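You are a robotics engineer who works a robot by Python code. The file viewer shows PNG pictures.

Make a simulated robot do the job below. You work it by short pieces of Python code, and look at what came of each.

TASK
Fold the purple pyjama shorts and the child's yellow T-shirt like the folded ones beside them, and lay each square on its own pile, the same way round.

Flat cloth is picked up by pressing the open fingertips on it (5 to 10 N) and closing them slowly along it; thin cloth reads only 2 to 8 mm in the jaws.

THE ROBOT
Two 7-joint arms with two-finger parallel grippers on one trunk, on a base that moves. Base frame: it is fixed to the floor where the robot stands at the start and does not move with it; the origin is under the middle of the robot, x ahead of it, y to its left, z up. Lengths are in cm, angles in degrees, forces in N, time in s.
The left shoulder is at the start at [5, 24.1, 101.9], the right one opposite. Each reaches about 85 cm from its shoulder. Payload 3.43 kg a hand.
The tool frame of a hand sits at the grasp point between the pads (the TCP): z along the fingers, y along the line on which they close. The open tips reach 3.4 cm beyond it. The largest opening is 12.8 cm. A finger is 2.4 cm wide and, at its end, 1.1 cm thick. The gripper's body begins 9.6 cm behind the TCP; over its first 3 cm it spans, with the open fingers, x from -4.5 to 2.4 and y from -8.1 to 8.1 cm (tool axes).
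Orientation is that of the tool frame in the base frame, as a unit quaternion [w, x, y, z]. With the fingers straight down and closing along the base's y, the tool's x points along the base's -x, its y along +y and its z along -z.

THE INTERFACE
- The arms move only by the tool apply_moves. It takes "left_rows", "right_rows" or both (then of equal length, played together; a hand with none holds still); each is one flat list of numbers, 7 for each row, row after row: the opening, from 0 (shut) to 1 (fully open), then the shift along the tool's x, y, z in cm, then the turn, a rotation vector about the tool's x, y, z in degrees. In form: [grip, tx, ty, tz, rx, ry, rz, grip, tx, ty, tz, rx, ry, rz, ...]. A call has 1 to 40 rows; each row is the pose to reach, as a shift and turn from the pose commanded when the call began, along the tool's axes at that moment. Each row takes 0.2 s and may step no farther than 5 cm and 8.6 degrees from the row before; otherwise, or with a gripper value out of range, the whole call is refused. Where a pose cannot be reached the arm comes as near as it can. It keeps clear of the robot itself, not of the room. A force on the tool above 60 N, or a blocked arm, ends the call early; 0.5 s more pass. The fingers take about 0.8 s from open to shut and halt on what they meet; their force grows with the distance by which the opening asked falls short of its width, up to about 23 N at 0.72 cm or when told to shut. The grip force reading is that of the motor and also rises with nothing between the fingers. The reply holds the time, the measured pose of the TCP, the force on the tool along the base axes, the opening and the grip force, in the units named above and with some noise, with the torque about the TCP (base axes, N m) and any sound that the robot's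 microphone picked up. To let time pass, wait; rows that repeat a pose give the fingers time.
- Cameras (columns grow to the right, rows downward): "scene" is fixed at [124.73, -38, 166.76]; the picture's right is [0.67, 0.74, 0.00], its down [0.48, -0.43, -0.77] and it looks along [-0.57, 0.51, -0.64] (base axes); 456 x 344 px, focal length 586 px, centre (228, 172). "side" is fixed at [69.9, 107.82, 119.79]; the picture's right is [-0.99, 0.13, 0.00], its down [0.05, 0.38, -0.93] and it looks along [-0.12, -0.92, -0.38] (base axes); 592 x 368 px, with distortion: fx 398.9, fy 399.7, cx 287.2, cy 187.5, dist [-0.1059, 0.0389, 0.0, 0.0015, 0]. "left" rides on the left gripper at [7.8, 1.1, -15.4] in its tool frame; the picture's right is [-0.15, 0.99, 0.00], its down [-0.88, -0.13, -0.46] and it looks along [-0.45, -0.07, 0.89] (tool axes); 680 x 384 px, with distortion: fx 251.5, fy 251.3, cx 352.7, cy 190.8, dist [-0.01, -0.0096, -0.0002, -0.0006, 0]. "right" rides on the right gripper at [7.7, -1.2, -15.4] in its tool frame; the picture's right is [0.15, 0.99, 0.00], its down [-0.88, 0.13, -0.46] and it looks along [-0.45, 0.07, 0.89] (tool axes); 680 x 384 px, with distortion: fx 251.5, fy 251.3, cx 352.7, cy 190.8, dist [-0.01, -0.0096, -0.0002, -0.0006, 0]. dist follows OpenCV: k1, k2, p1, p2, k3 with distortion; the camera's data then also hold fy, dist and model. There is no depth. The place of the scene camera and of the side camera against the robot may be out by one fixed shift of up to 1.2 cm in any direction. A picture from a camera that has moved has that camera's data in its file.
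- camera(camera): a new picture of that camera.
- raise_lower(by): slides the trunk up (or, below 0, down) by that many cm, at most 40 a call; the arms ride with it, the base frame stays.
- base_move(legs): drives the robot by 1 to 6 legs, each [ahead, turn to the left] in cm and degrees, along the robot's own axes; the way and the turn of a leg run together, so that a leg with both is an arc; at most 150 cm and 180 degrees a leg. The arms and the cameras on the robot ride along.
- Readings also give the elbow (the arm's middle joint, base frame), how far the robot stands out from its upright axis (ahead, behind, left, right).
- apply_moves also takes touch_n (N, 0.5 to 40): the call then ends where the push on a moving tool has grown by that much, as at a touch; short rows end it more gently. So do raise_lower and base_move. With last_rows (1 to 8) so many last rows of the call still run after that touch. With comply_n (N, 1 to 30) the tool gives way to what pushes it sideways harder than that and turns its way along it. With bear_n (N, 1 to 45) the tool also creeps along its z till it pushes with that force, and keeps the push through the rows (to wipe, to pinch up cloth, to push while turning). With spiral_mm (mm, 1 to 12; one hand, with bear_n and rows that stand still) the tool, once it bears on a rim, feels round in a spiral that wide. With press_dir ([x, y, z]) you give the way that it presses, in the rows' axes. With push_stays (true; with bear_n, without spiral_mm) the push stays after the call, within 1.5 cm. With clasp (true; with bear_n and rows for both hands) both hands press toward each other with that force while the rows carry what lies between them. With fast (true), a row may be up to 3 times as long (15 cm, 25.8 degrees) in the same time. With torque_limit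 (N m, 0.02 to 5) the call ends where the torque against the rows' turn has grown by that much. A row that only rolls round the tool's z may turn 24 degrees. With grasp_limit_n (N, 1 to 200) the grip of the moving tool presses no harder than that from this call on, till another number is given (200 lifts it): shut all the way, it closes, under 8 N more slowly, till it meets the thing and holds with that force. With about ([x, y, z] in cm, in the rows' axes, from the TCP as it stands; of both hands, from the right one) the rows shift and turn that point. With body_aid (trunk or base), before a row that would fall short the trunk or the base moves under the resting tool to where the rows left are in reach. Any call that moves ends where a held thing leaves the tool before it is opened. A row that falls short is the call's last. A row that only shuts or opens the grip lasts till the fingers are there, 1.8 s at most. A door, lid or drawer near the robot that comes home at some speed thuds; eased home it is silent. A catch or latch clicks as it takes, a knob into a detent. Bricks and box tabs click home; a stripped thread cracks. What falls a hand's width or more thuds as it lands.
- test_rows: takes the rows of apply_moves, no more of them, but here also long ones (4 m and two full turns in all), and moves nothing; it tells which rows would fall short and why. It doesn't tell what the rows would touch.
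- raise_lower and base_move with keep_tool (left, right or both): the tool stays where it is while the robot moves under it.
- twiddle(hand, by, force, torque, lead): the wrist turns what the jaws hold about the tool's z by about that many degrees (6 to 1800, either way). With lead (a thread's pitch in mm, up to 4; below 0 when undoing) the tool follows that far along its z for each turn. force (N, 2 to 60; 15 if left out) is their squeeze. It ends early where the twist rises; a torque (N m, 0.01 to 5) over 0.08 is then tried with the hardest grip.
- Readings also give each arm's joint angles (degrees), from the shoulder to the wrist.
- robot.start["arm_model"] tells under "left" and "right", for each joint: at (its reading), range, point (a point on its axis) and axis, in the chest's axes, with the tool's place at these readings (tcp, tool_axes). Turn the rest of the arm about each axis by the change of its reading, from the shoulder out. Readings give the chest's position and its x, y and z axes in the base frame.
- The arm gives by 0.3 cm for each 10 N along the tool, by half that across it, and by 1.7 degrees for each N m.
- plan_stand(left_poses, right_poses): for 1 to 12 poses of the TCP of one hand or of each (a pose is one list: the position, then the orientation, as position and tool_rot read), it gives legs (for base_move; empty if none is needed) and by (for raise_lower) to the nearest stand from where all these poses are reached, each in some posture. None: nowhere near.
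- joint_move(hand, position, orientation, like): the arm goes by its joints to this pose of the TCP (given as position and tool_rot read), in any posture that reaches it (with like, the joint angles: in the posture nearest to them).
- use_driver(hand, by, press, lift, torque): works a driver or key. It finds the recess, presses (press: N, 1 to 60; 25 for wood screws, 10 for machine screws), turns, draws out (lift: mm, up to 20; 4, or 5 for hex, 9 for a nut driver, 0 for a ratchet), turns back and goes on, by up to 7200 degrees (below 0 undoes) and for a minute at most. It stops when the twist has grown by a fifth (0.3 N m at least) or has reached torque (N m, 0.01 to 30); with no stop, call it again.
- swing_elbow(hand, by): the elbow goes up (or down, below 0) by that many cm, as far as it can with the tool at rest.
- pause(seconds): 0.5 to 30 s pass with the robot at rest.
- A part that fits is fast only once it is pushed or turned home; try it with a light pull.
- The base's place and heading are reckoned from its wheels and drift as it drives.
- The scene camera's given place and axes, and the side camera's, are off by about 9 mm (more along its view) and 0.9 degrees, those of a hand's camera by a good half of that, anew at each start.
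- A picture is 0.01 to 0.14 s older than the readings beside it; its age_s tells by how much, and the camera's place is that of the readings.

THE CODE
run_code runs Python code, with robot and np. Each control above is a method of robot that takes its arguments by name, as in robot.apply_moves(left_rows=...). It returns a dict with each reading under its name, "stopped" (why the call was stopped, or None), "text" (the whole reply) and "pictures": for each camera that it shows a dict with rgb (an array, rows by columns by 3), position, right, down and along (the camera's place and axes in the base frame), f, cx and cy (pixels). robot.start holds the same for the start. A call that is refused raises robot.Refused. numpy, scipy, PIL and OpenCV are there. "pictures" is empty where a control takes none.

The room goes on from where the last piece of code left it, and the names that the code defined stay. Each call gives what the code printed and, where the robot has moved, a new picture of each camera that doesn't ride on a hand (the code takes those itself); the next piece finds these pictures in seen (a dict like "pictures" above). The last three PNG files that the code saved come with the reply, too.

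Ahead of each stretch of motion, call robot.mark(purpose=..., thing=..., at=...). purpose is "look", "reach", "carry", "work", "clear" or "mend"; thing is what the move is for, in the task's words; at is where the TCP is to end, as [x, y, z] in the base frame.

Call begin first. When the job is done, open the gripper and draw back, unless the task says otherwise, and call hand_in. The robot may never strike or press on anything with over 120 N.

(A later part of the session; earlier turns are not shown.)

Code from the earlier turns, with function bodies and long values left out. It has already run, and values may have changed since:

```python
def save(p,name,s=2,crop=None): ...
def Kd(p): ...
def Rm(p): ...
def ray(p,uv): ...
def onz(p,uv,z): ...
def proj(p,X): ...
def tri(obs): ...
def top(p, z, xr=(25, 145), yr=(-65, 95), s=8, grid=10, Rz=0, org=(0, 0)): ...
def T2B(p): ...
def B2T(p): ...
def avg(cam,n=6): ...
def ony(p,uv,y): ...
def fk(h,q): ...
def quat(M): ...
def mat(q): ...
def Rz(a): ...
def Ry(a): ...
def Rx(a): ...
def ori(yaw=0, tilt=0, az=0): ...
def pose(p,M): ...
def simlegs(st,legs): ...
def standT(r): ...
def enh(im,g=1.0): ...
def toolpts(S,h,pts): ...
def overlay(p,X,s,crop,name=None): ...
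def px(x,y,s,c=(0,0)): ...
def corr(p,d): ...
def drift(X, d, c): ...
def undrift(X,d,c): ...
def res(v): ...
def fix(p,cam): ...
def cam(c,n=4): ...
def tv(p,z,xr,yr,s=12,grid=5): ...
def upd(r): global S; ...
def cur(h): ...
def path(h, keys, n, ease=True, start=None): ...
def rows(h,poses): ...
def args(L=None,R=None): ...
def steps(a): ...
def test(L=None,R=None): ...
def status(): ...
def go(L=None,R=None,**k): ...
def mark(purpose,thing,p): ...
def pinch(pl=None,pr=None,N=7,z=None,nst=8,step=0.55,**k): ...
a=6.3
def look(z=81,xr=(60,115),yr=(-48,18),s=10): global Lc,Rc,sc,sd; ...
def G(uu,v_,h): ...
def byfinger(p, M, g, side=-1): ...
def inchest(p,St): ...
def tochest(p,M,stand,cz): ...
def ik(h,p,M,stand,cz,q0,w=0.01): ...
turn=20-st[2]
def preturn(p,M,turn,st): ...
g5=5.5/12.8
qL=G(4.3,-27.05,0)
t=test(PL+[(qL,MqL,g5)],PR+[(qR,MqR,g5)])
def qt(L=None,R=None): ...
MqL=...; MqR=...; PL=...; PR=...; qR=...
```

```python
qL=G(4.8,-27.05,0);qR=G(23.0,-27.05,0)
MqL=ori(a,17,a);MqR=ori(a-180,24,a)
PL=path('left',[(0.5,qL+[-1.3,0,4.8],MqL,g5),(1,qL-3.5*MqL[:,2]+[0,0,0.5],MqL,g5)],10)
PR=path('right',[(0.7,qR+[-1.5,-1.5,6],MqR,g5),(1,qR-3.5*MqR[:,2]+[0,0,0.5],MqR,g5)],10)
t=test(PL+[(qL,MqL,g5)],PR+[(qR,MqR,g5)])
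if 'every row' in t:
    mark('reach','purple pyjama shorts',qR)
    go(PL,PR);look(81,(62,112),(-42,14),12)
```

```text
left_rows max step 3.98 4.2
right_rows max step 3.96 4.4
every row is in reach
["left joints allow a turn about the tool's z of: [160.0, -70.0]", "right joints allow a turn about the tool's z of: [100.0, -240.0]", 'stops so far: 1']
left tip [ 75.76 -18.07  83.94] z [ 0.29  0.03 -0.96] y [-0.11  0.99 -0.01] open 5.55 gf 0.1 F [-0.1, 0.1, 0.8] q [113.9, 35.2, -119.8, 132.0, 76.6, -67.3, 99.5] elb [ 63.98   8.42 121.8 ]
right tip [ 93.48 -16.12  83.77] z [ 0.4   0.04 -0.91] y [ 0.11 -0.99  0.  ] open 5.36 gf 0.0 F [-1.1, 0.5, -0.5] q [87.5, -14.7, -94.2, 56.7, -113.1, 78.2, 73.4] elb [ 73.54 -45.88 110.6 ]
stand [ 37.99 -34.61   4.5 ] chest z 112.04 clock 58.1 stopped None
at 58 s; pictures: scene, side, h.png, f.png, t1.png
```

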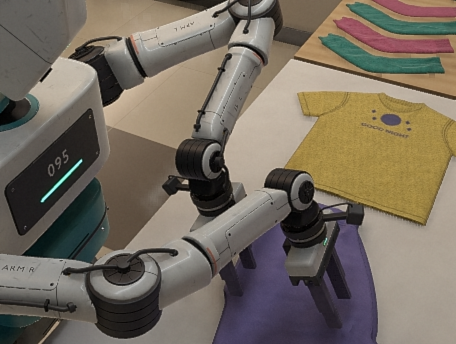

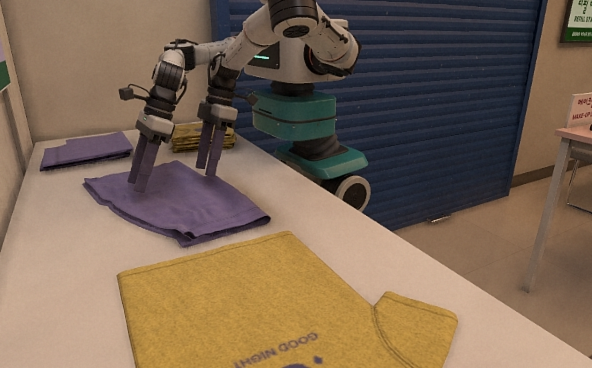

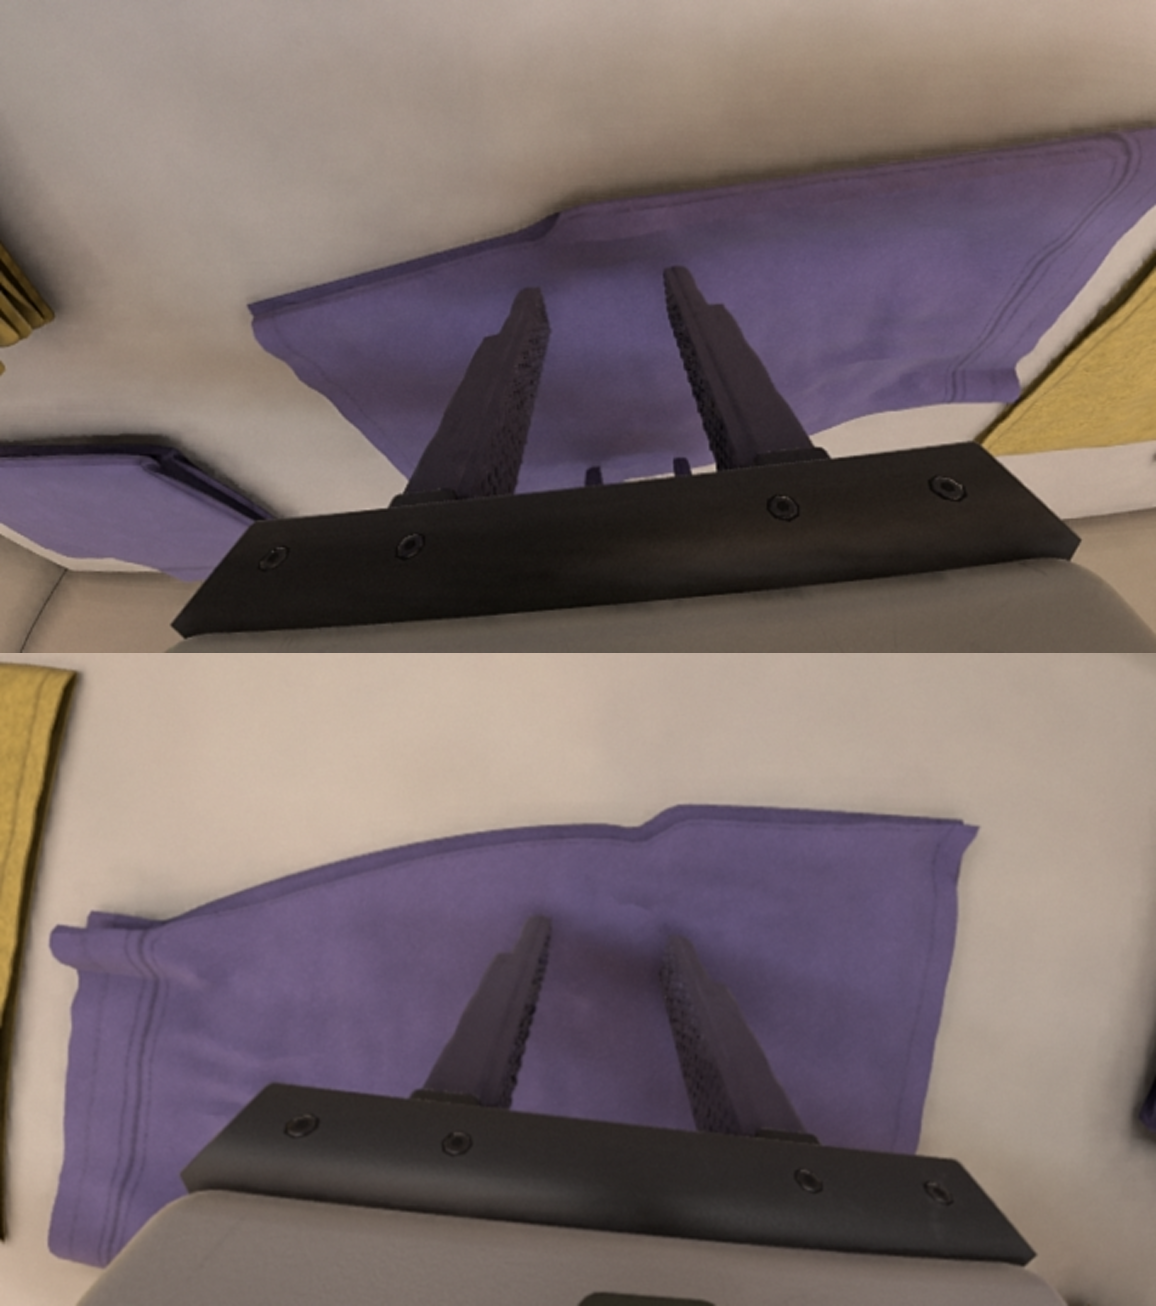

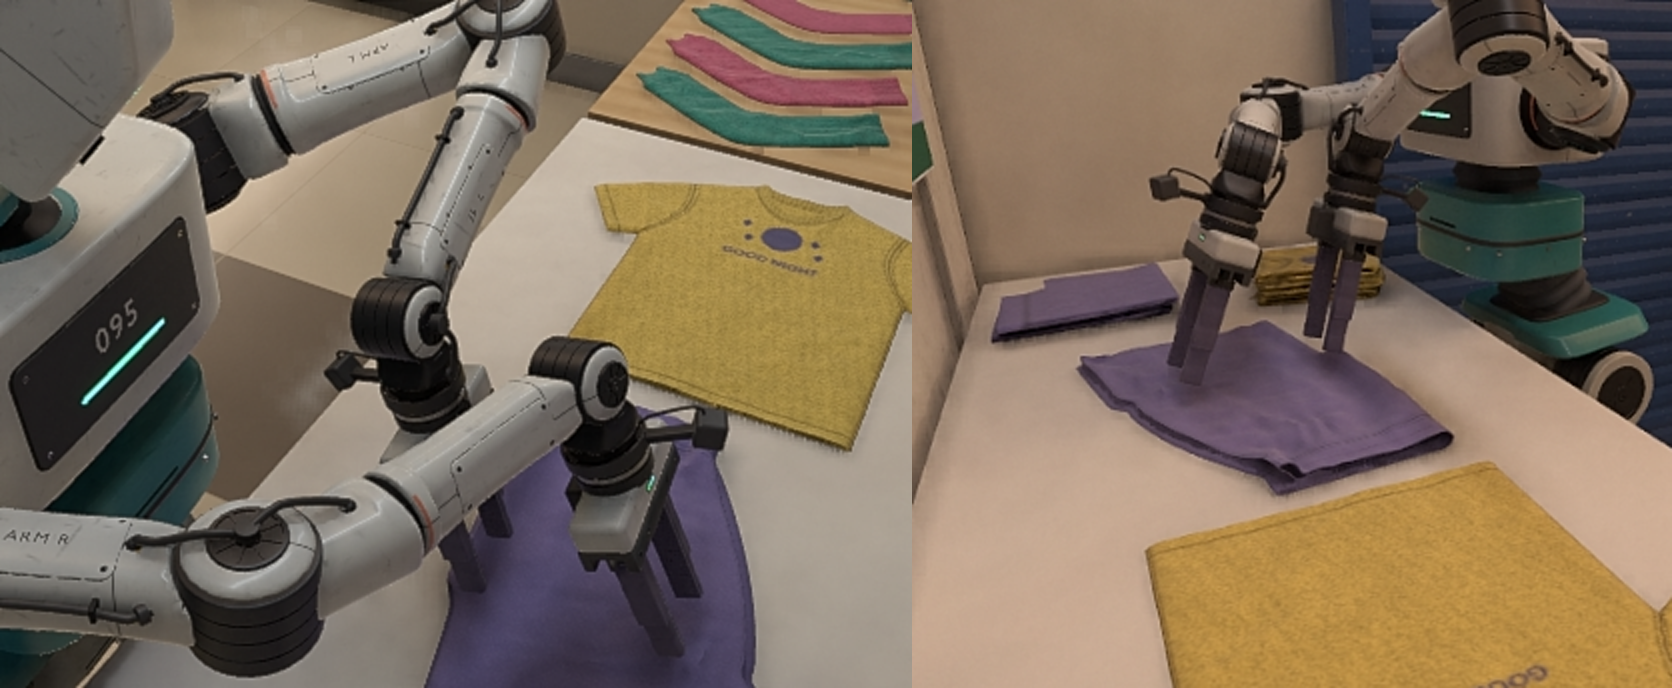

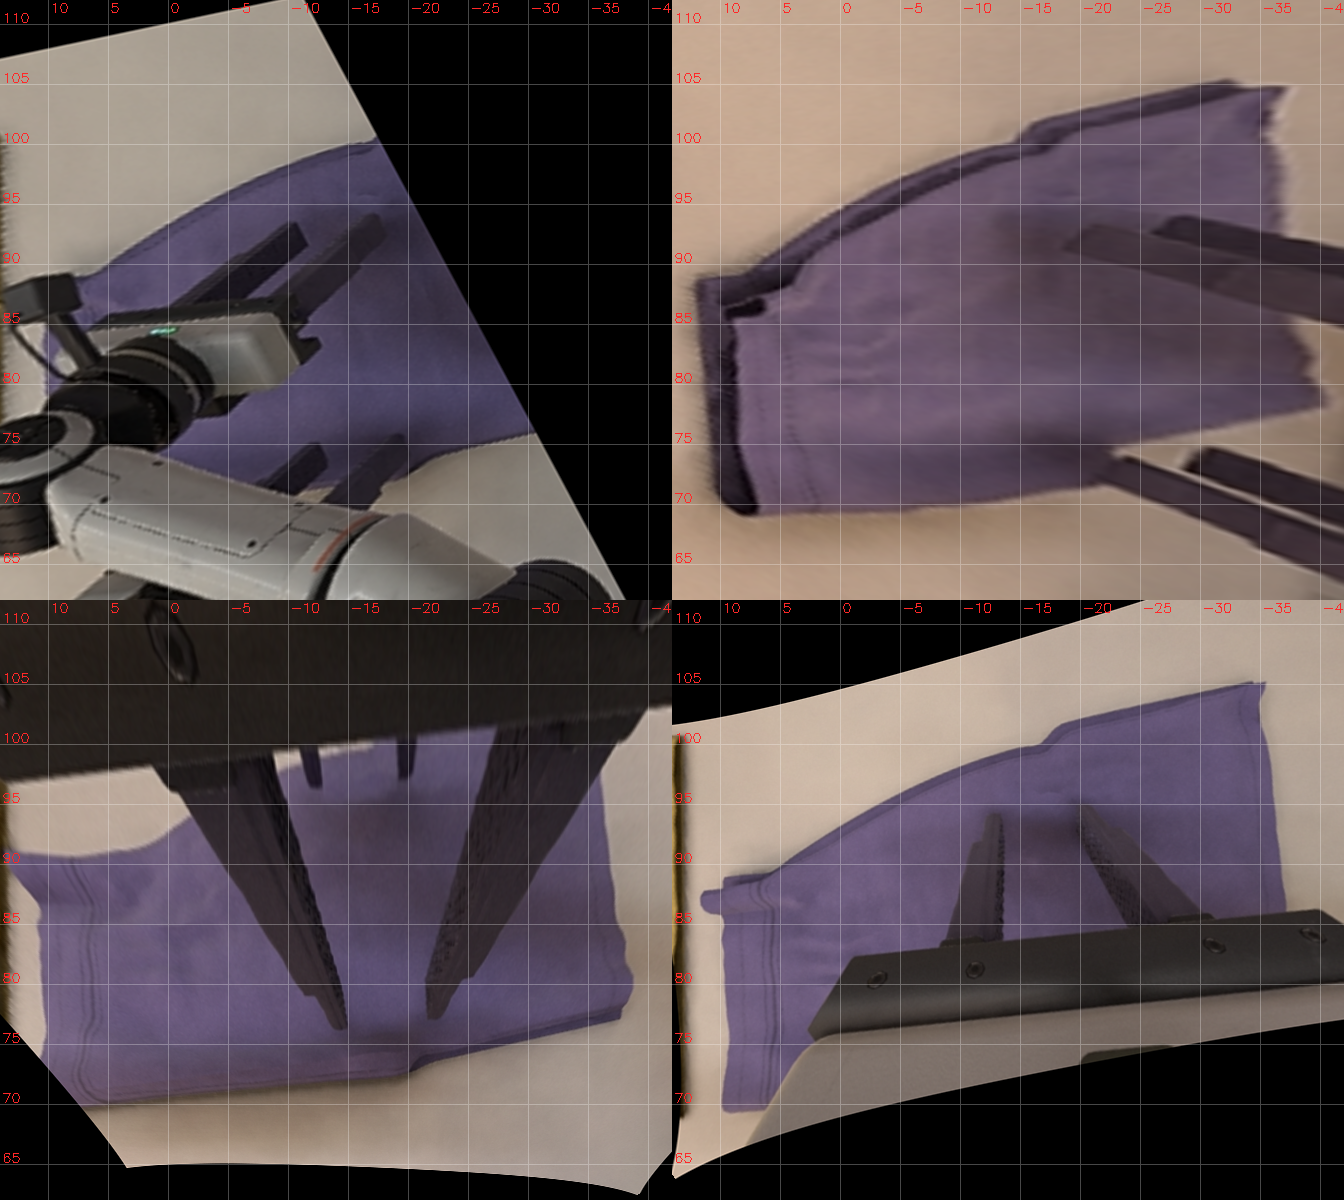

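```python
Lt=[(qL,MqL,g5),(qL+[0,-1,10],MqL,0),(qL+[-1,-4,20],ori(a,20,a),0),(qL+[-1,-9,29],ori(a,25,a),0)]
Rt=[(qR,MqR,g5),(qR+[0,-1,10],ori(a-180,27,a),0),(qR+[-1,-4,20],ori(a-180,32,a),0),(qR+[-1,-9,29],ori(a-180,36,a),0)]
t=qt(Lt,Rt);print(t)
if 'every row' in t:
    r=pinch(qL-1.6*MqL[:,2]+[0,0,0.5],qR-1.6*MqR[:,2]+[0,0,0.5],N=8,nst=7,step=0.8)
    look(81,(62,112),(-42,14),12)
```

```text
every row is in reach
["left joints allow a turn about the tool's z of: [170.0, -80.0]", "right joints allow a turn about the tool's z of: [100.0, -200.0]", 'stops so far: 1']
left tip [ 76.74 -18.    80.84] z [ 0.3   0.03 -0.95] y [-0.1   0.99 -0.  ] open 0.22 gf 23.0 F [-0.1, -0.9, 6.5] q [108.9, 34.0, -122.1, 129.4, 70.0, -65.7, 100.7] elb [ 65.11   8.02 119.7 ]
right tip [ 94.85 -15.91  80.98] z [ 0.41  0.05 -0.91] y [ 0.11 -0.99  0.  ] open 1.21 gf 21.4 F [-1.8, 1.2, 8.4] q [84.4, -16.5, -96.1, 51.1, -114.7, 74.1, 71.1] elb [ 73.02 -44.95 109.  ]
stand [ 37.99 -34.61   4.5 ] chest z 112.04 clock 63.6 stopped None
at 64 s; pictures: scene, side, h.png, f.png, t1.png
```

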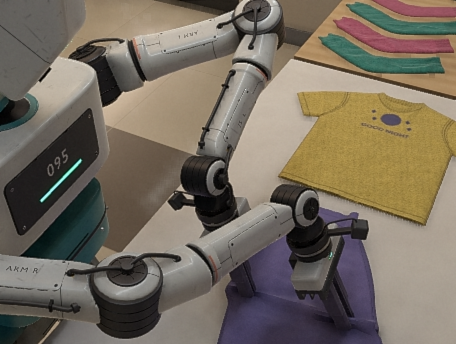

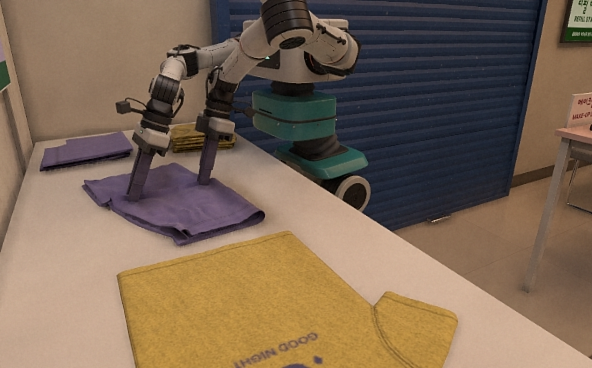

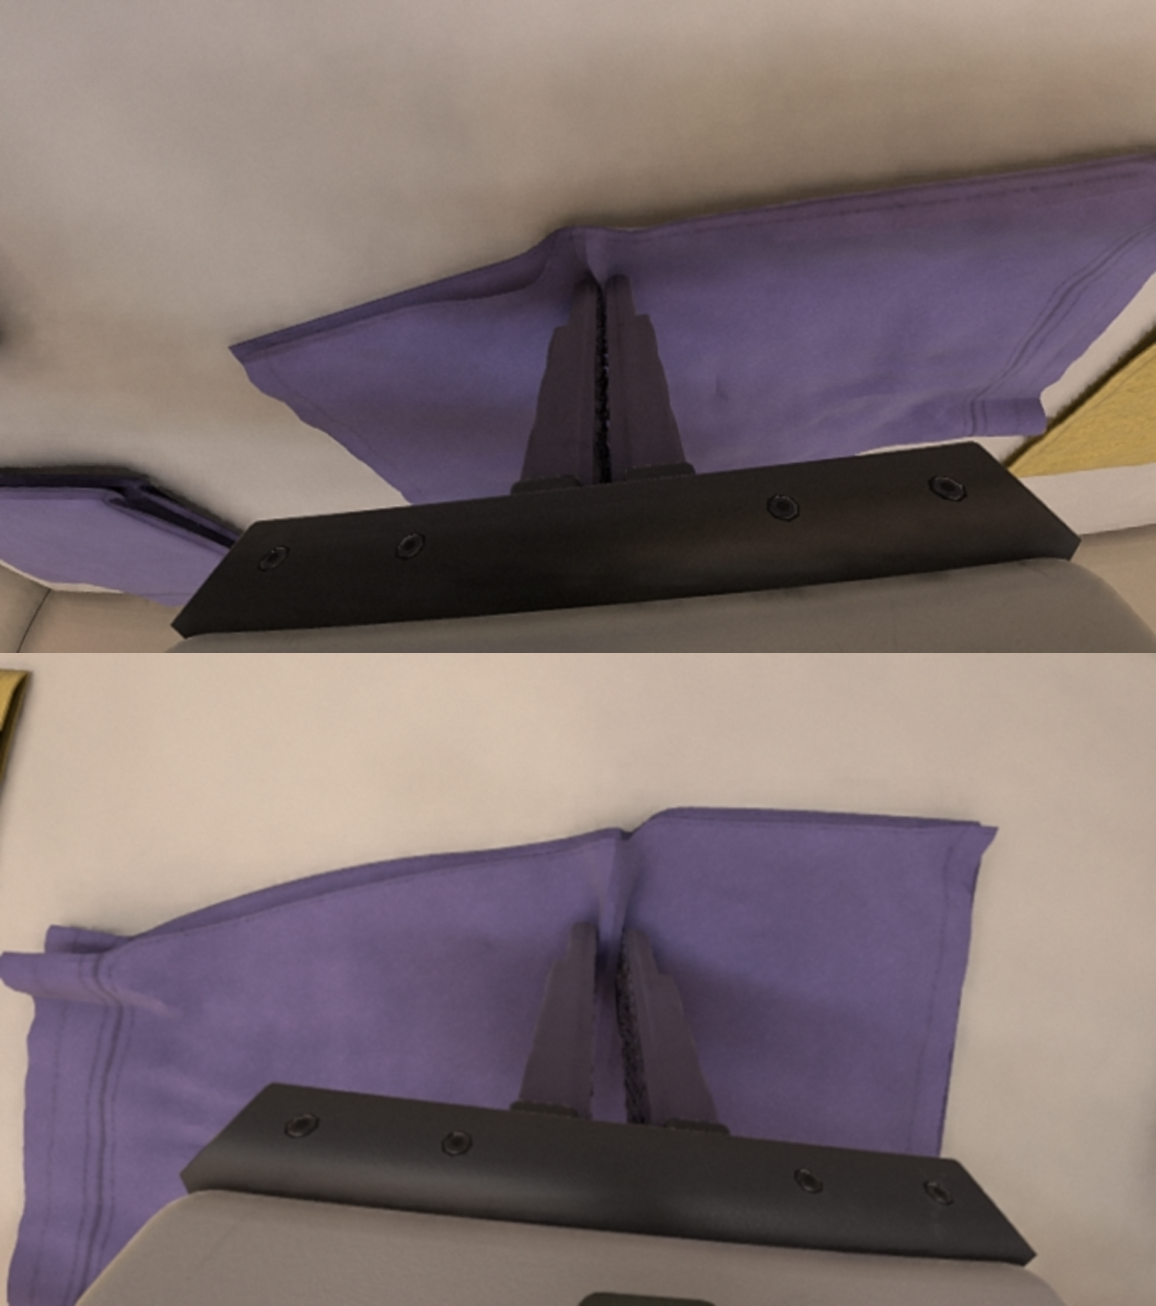

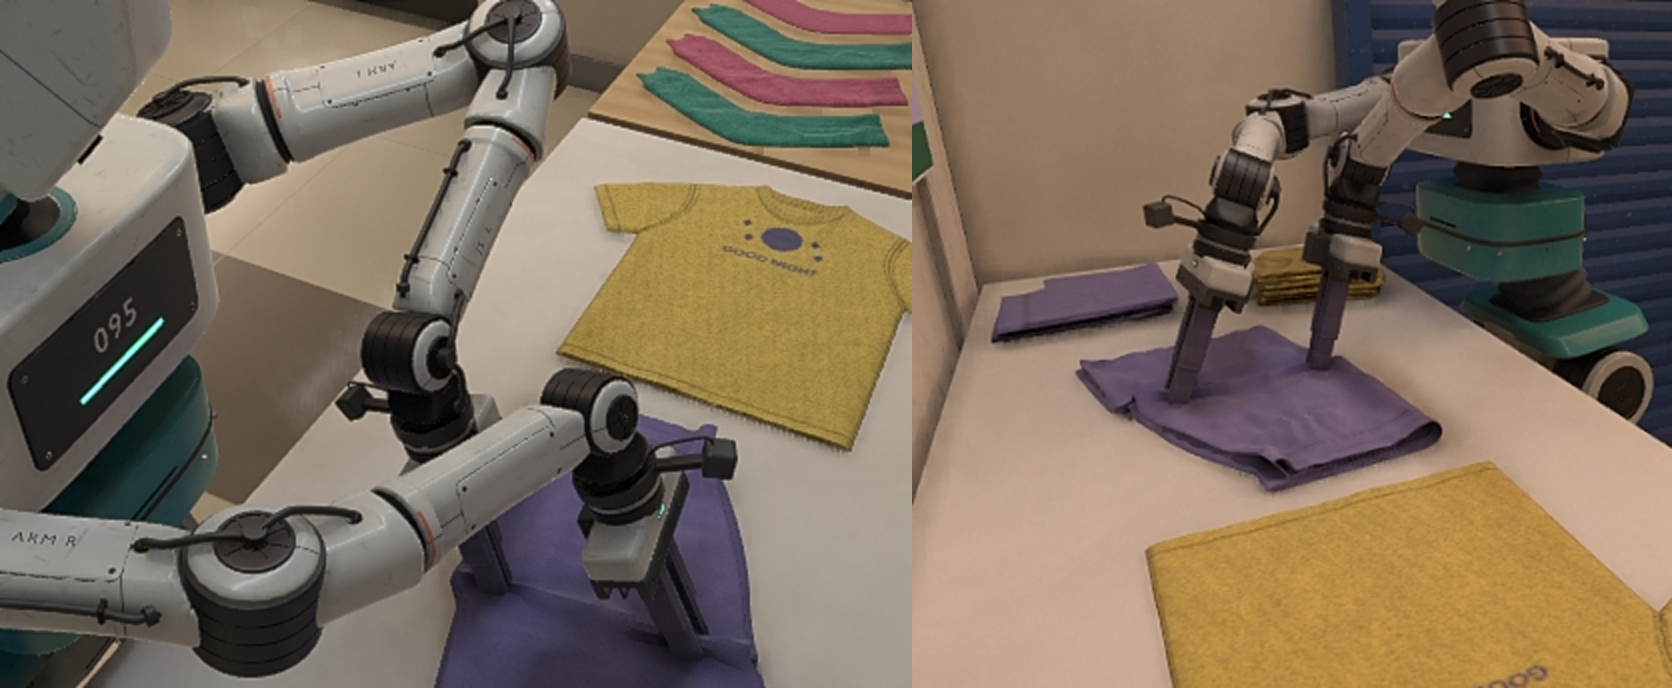

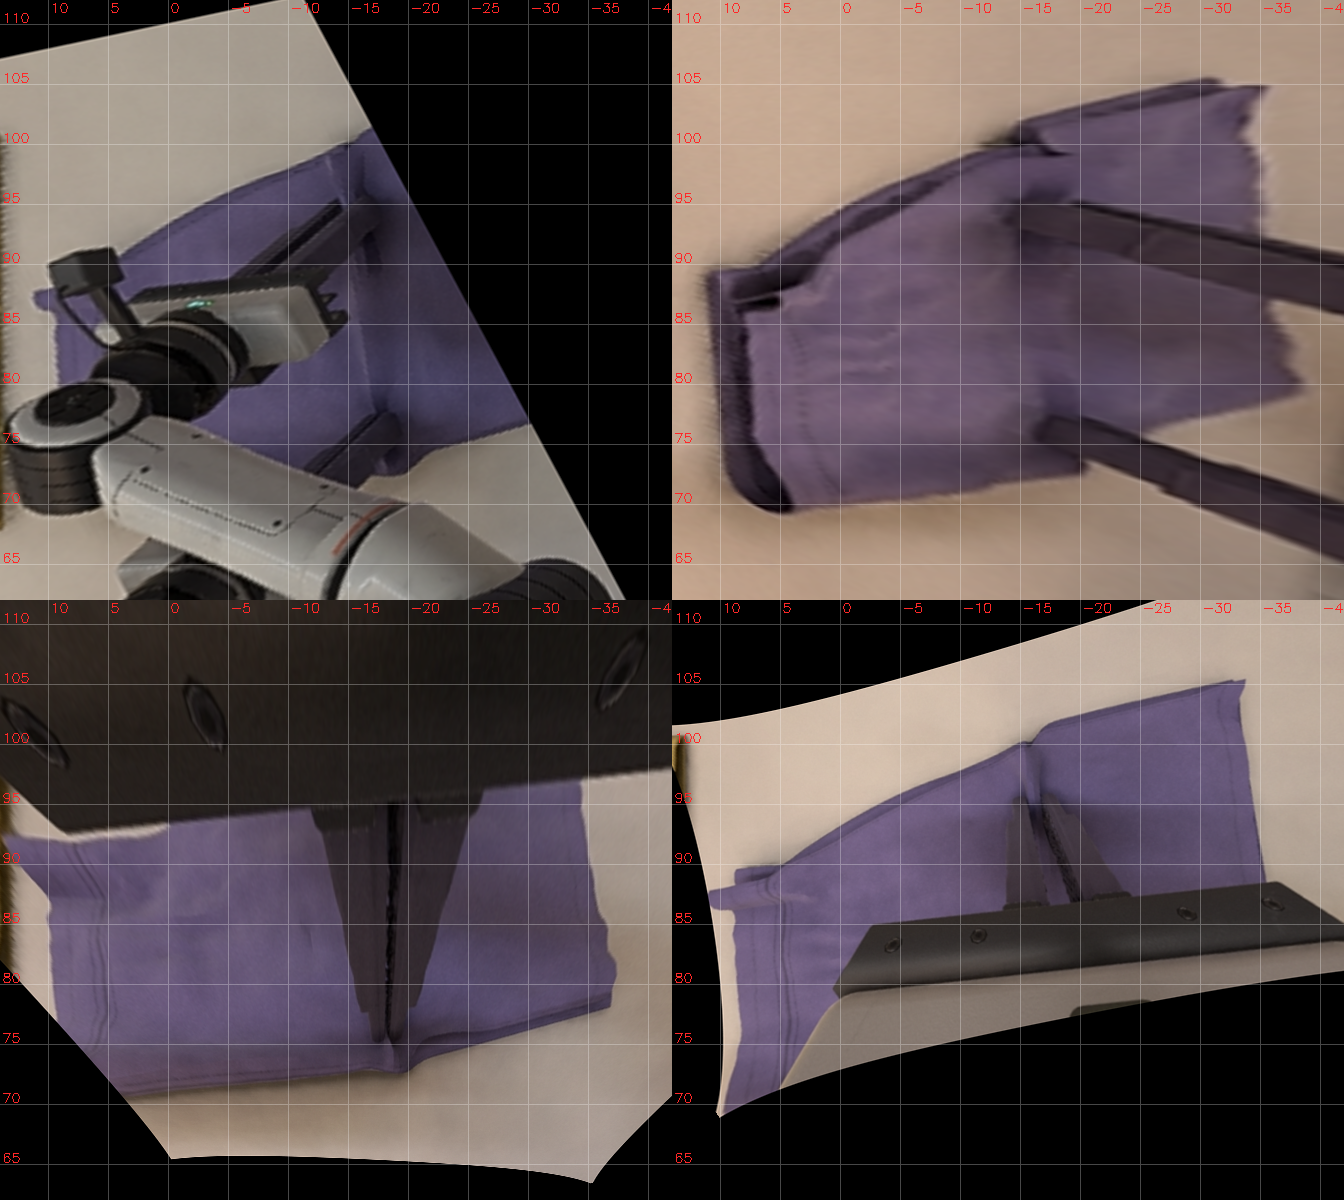

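```python
qL2=G(6.8,-27.05,0);MqL=ori(a,20,a);g7=7/12.8
mark('mend','purple pyjama shorts',qL2)
pr,Mr=cur('right');pl,Ml=cur('left')
PL=path('left',[(0.3,pl+[0,0,1.0],None,0.25),(0.65,pl+[0.3,0,2.6],None,g7),(1,qL2-2.8*MqL[:,2]+[0,0,0.5],MqL,g7)],8)
PR=path('right',[(0.4,pr+[0,0,0.3],None,0),(1,pr+[0,0,2.3],None,0)],8)
if 'every row' in test(PL,PR):
    go(PL,PR);look(81,(62,112),(-42,14),12)
```

```text
left_rows max step 0.9 1.1
right_rows max step 0.52 0.0
every row is in reach
["left joints allow a turn about the tool's z of: [160.0, -80.0]", "right joints allow a turn about the tool's z of: [100.0, -240.0]", 'stops so far: 1']
left tip [ 77.81 -17.72  82.77] z [ 0.33  0.04 -0.94] y [-0.11  0.99  0.  ] open 6.97 gf 0.0 F [0.7, 0.4, 1.5] q [111.1, 34.4, -120.4, 129.5, 71.7, -67.5, 100.0] elb [ 64.74   8.15 120.6 ]
right tip [ 94.79 -15.92  82.84] z [ 0.41  0.04 -0.91] y [ 0.11 -0.99  0.  ] open 1.21 gf 21.1 F [-1.9, 0.0, -1.0] q [86.4, -16.1, -94.7, 52.0, -113.4, 76.1, 70.7] elb [ 73.18 -45.11 110.  ]
stand [ 37.99 -34.61   4.5 ] chest z 112.04 clock 65.6 stopped None
at 66 s; pictures: scene, side, h.png, f.png, t1.png
```

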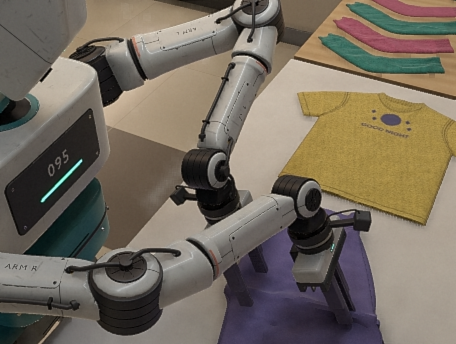

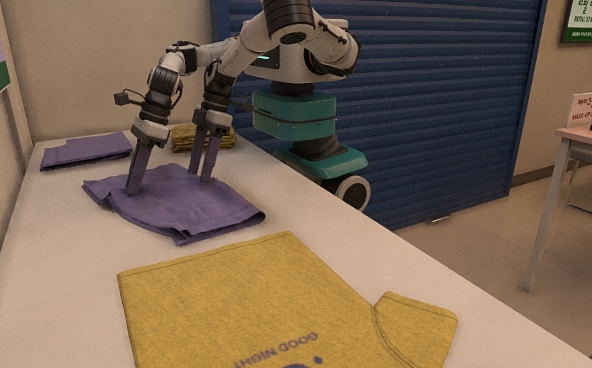

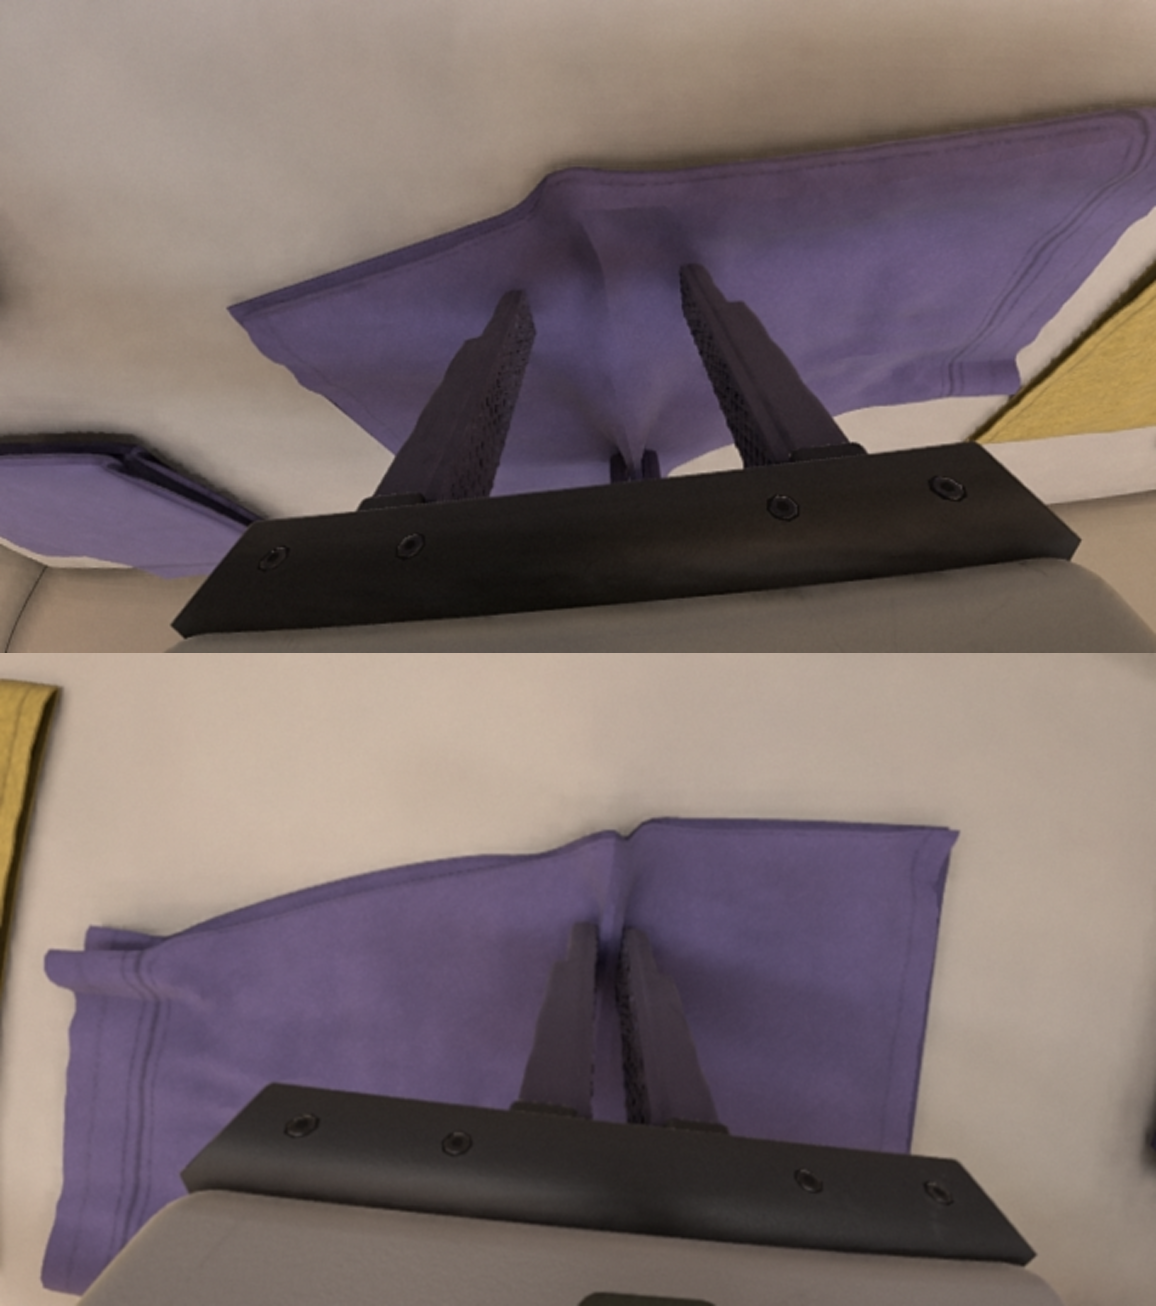

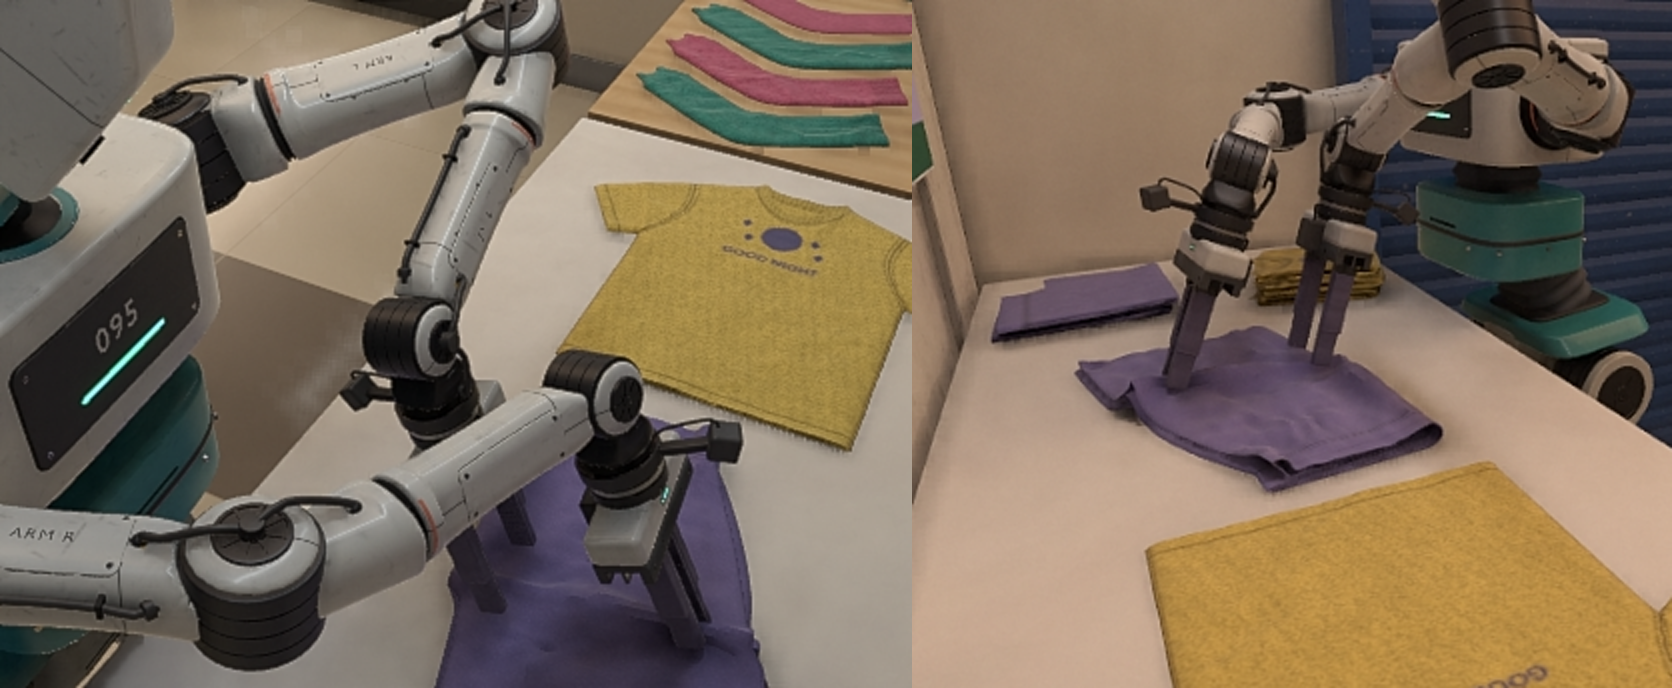

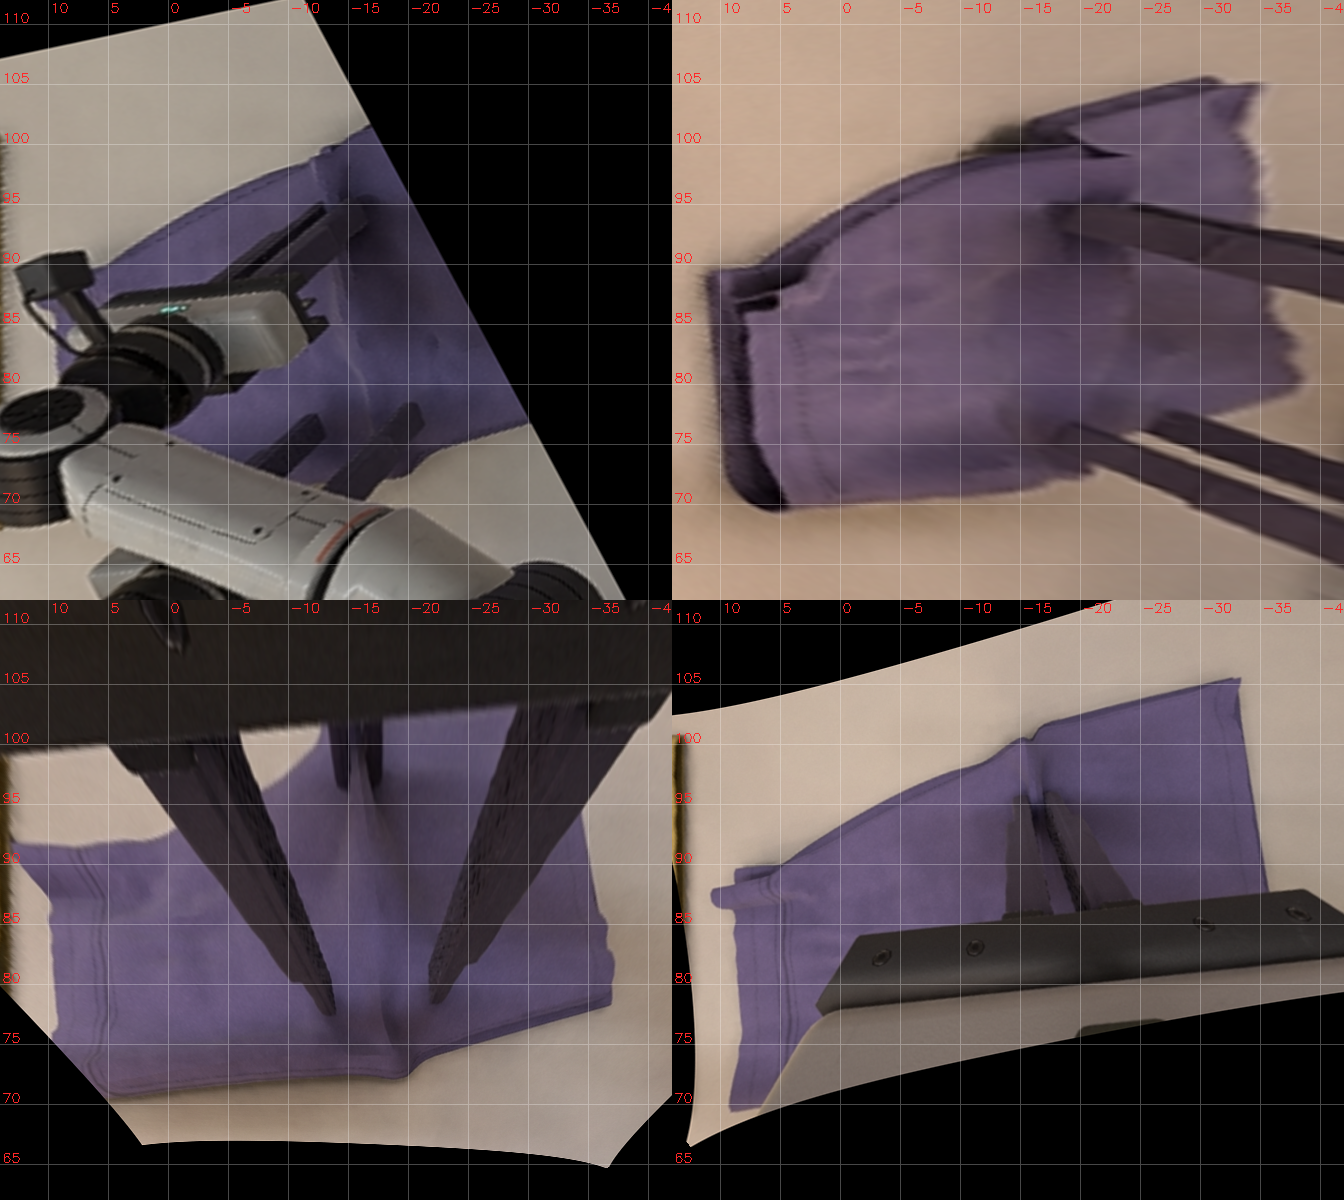

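```python
r=pinch(qL2-1.4*MqL[:,2]+[0,0,0.5],None,N=10,nst=7,step=0.8)
look(81,(62,112),(-42,14),12)
```

```text
["left joints allow a turn about the tool's z of: [280.0, -80.0]", 'stops so far: 1']
left tip [ 78.87 -17.9   80.98] z [ 0.34  0.04 -0.94] y [-0.12  0.99  0.  ] open 0.93 gf 23.2 F [-1.0, -1.0, 10.2] q [107.8, 33.5, -121.2, 127.0, 68.0, -66.6, 100.5] elb [ 65.46   7.79 119.2 ]
right tip [ 94.76 -15.94  82.84] z [ 0.41  0.04 -0.91] y [ 0.11 -0.99  0.  ] open 1.21 gf 20.7 F [-1.3, 0.4, -0.6] q [86.3, -16.2, -94.8, 52.0, -113.4, 76.0, 70.7] elb [ 73.18 -45.11 110.  ]
stand [ 37.99 -34.61   4.5 ] chest z 112.04 clock 71.7 stopped None
at 72 s; pictures: scene, side, h.png, f.png, t1.png
```

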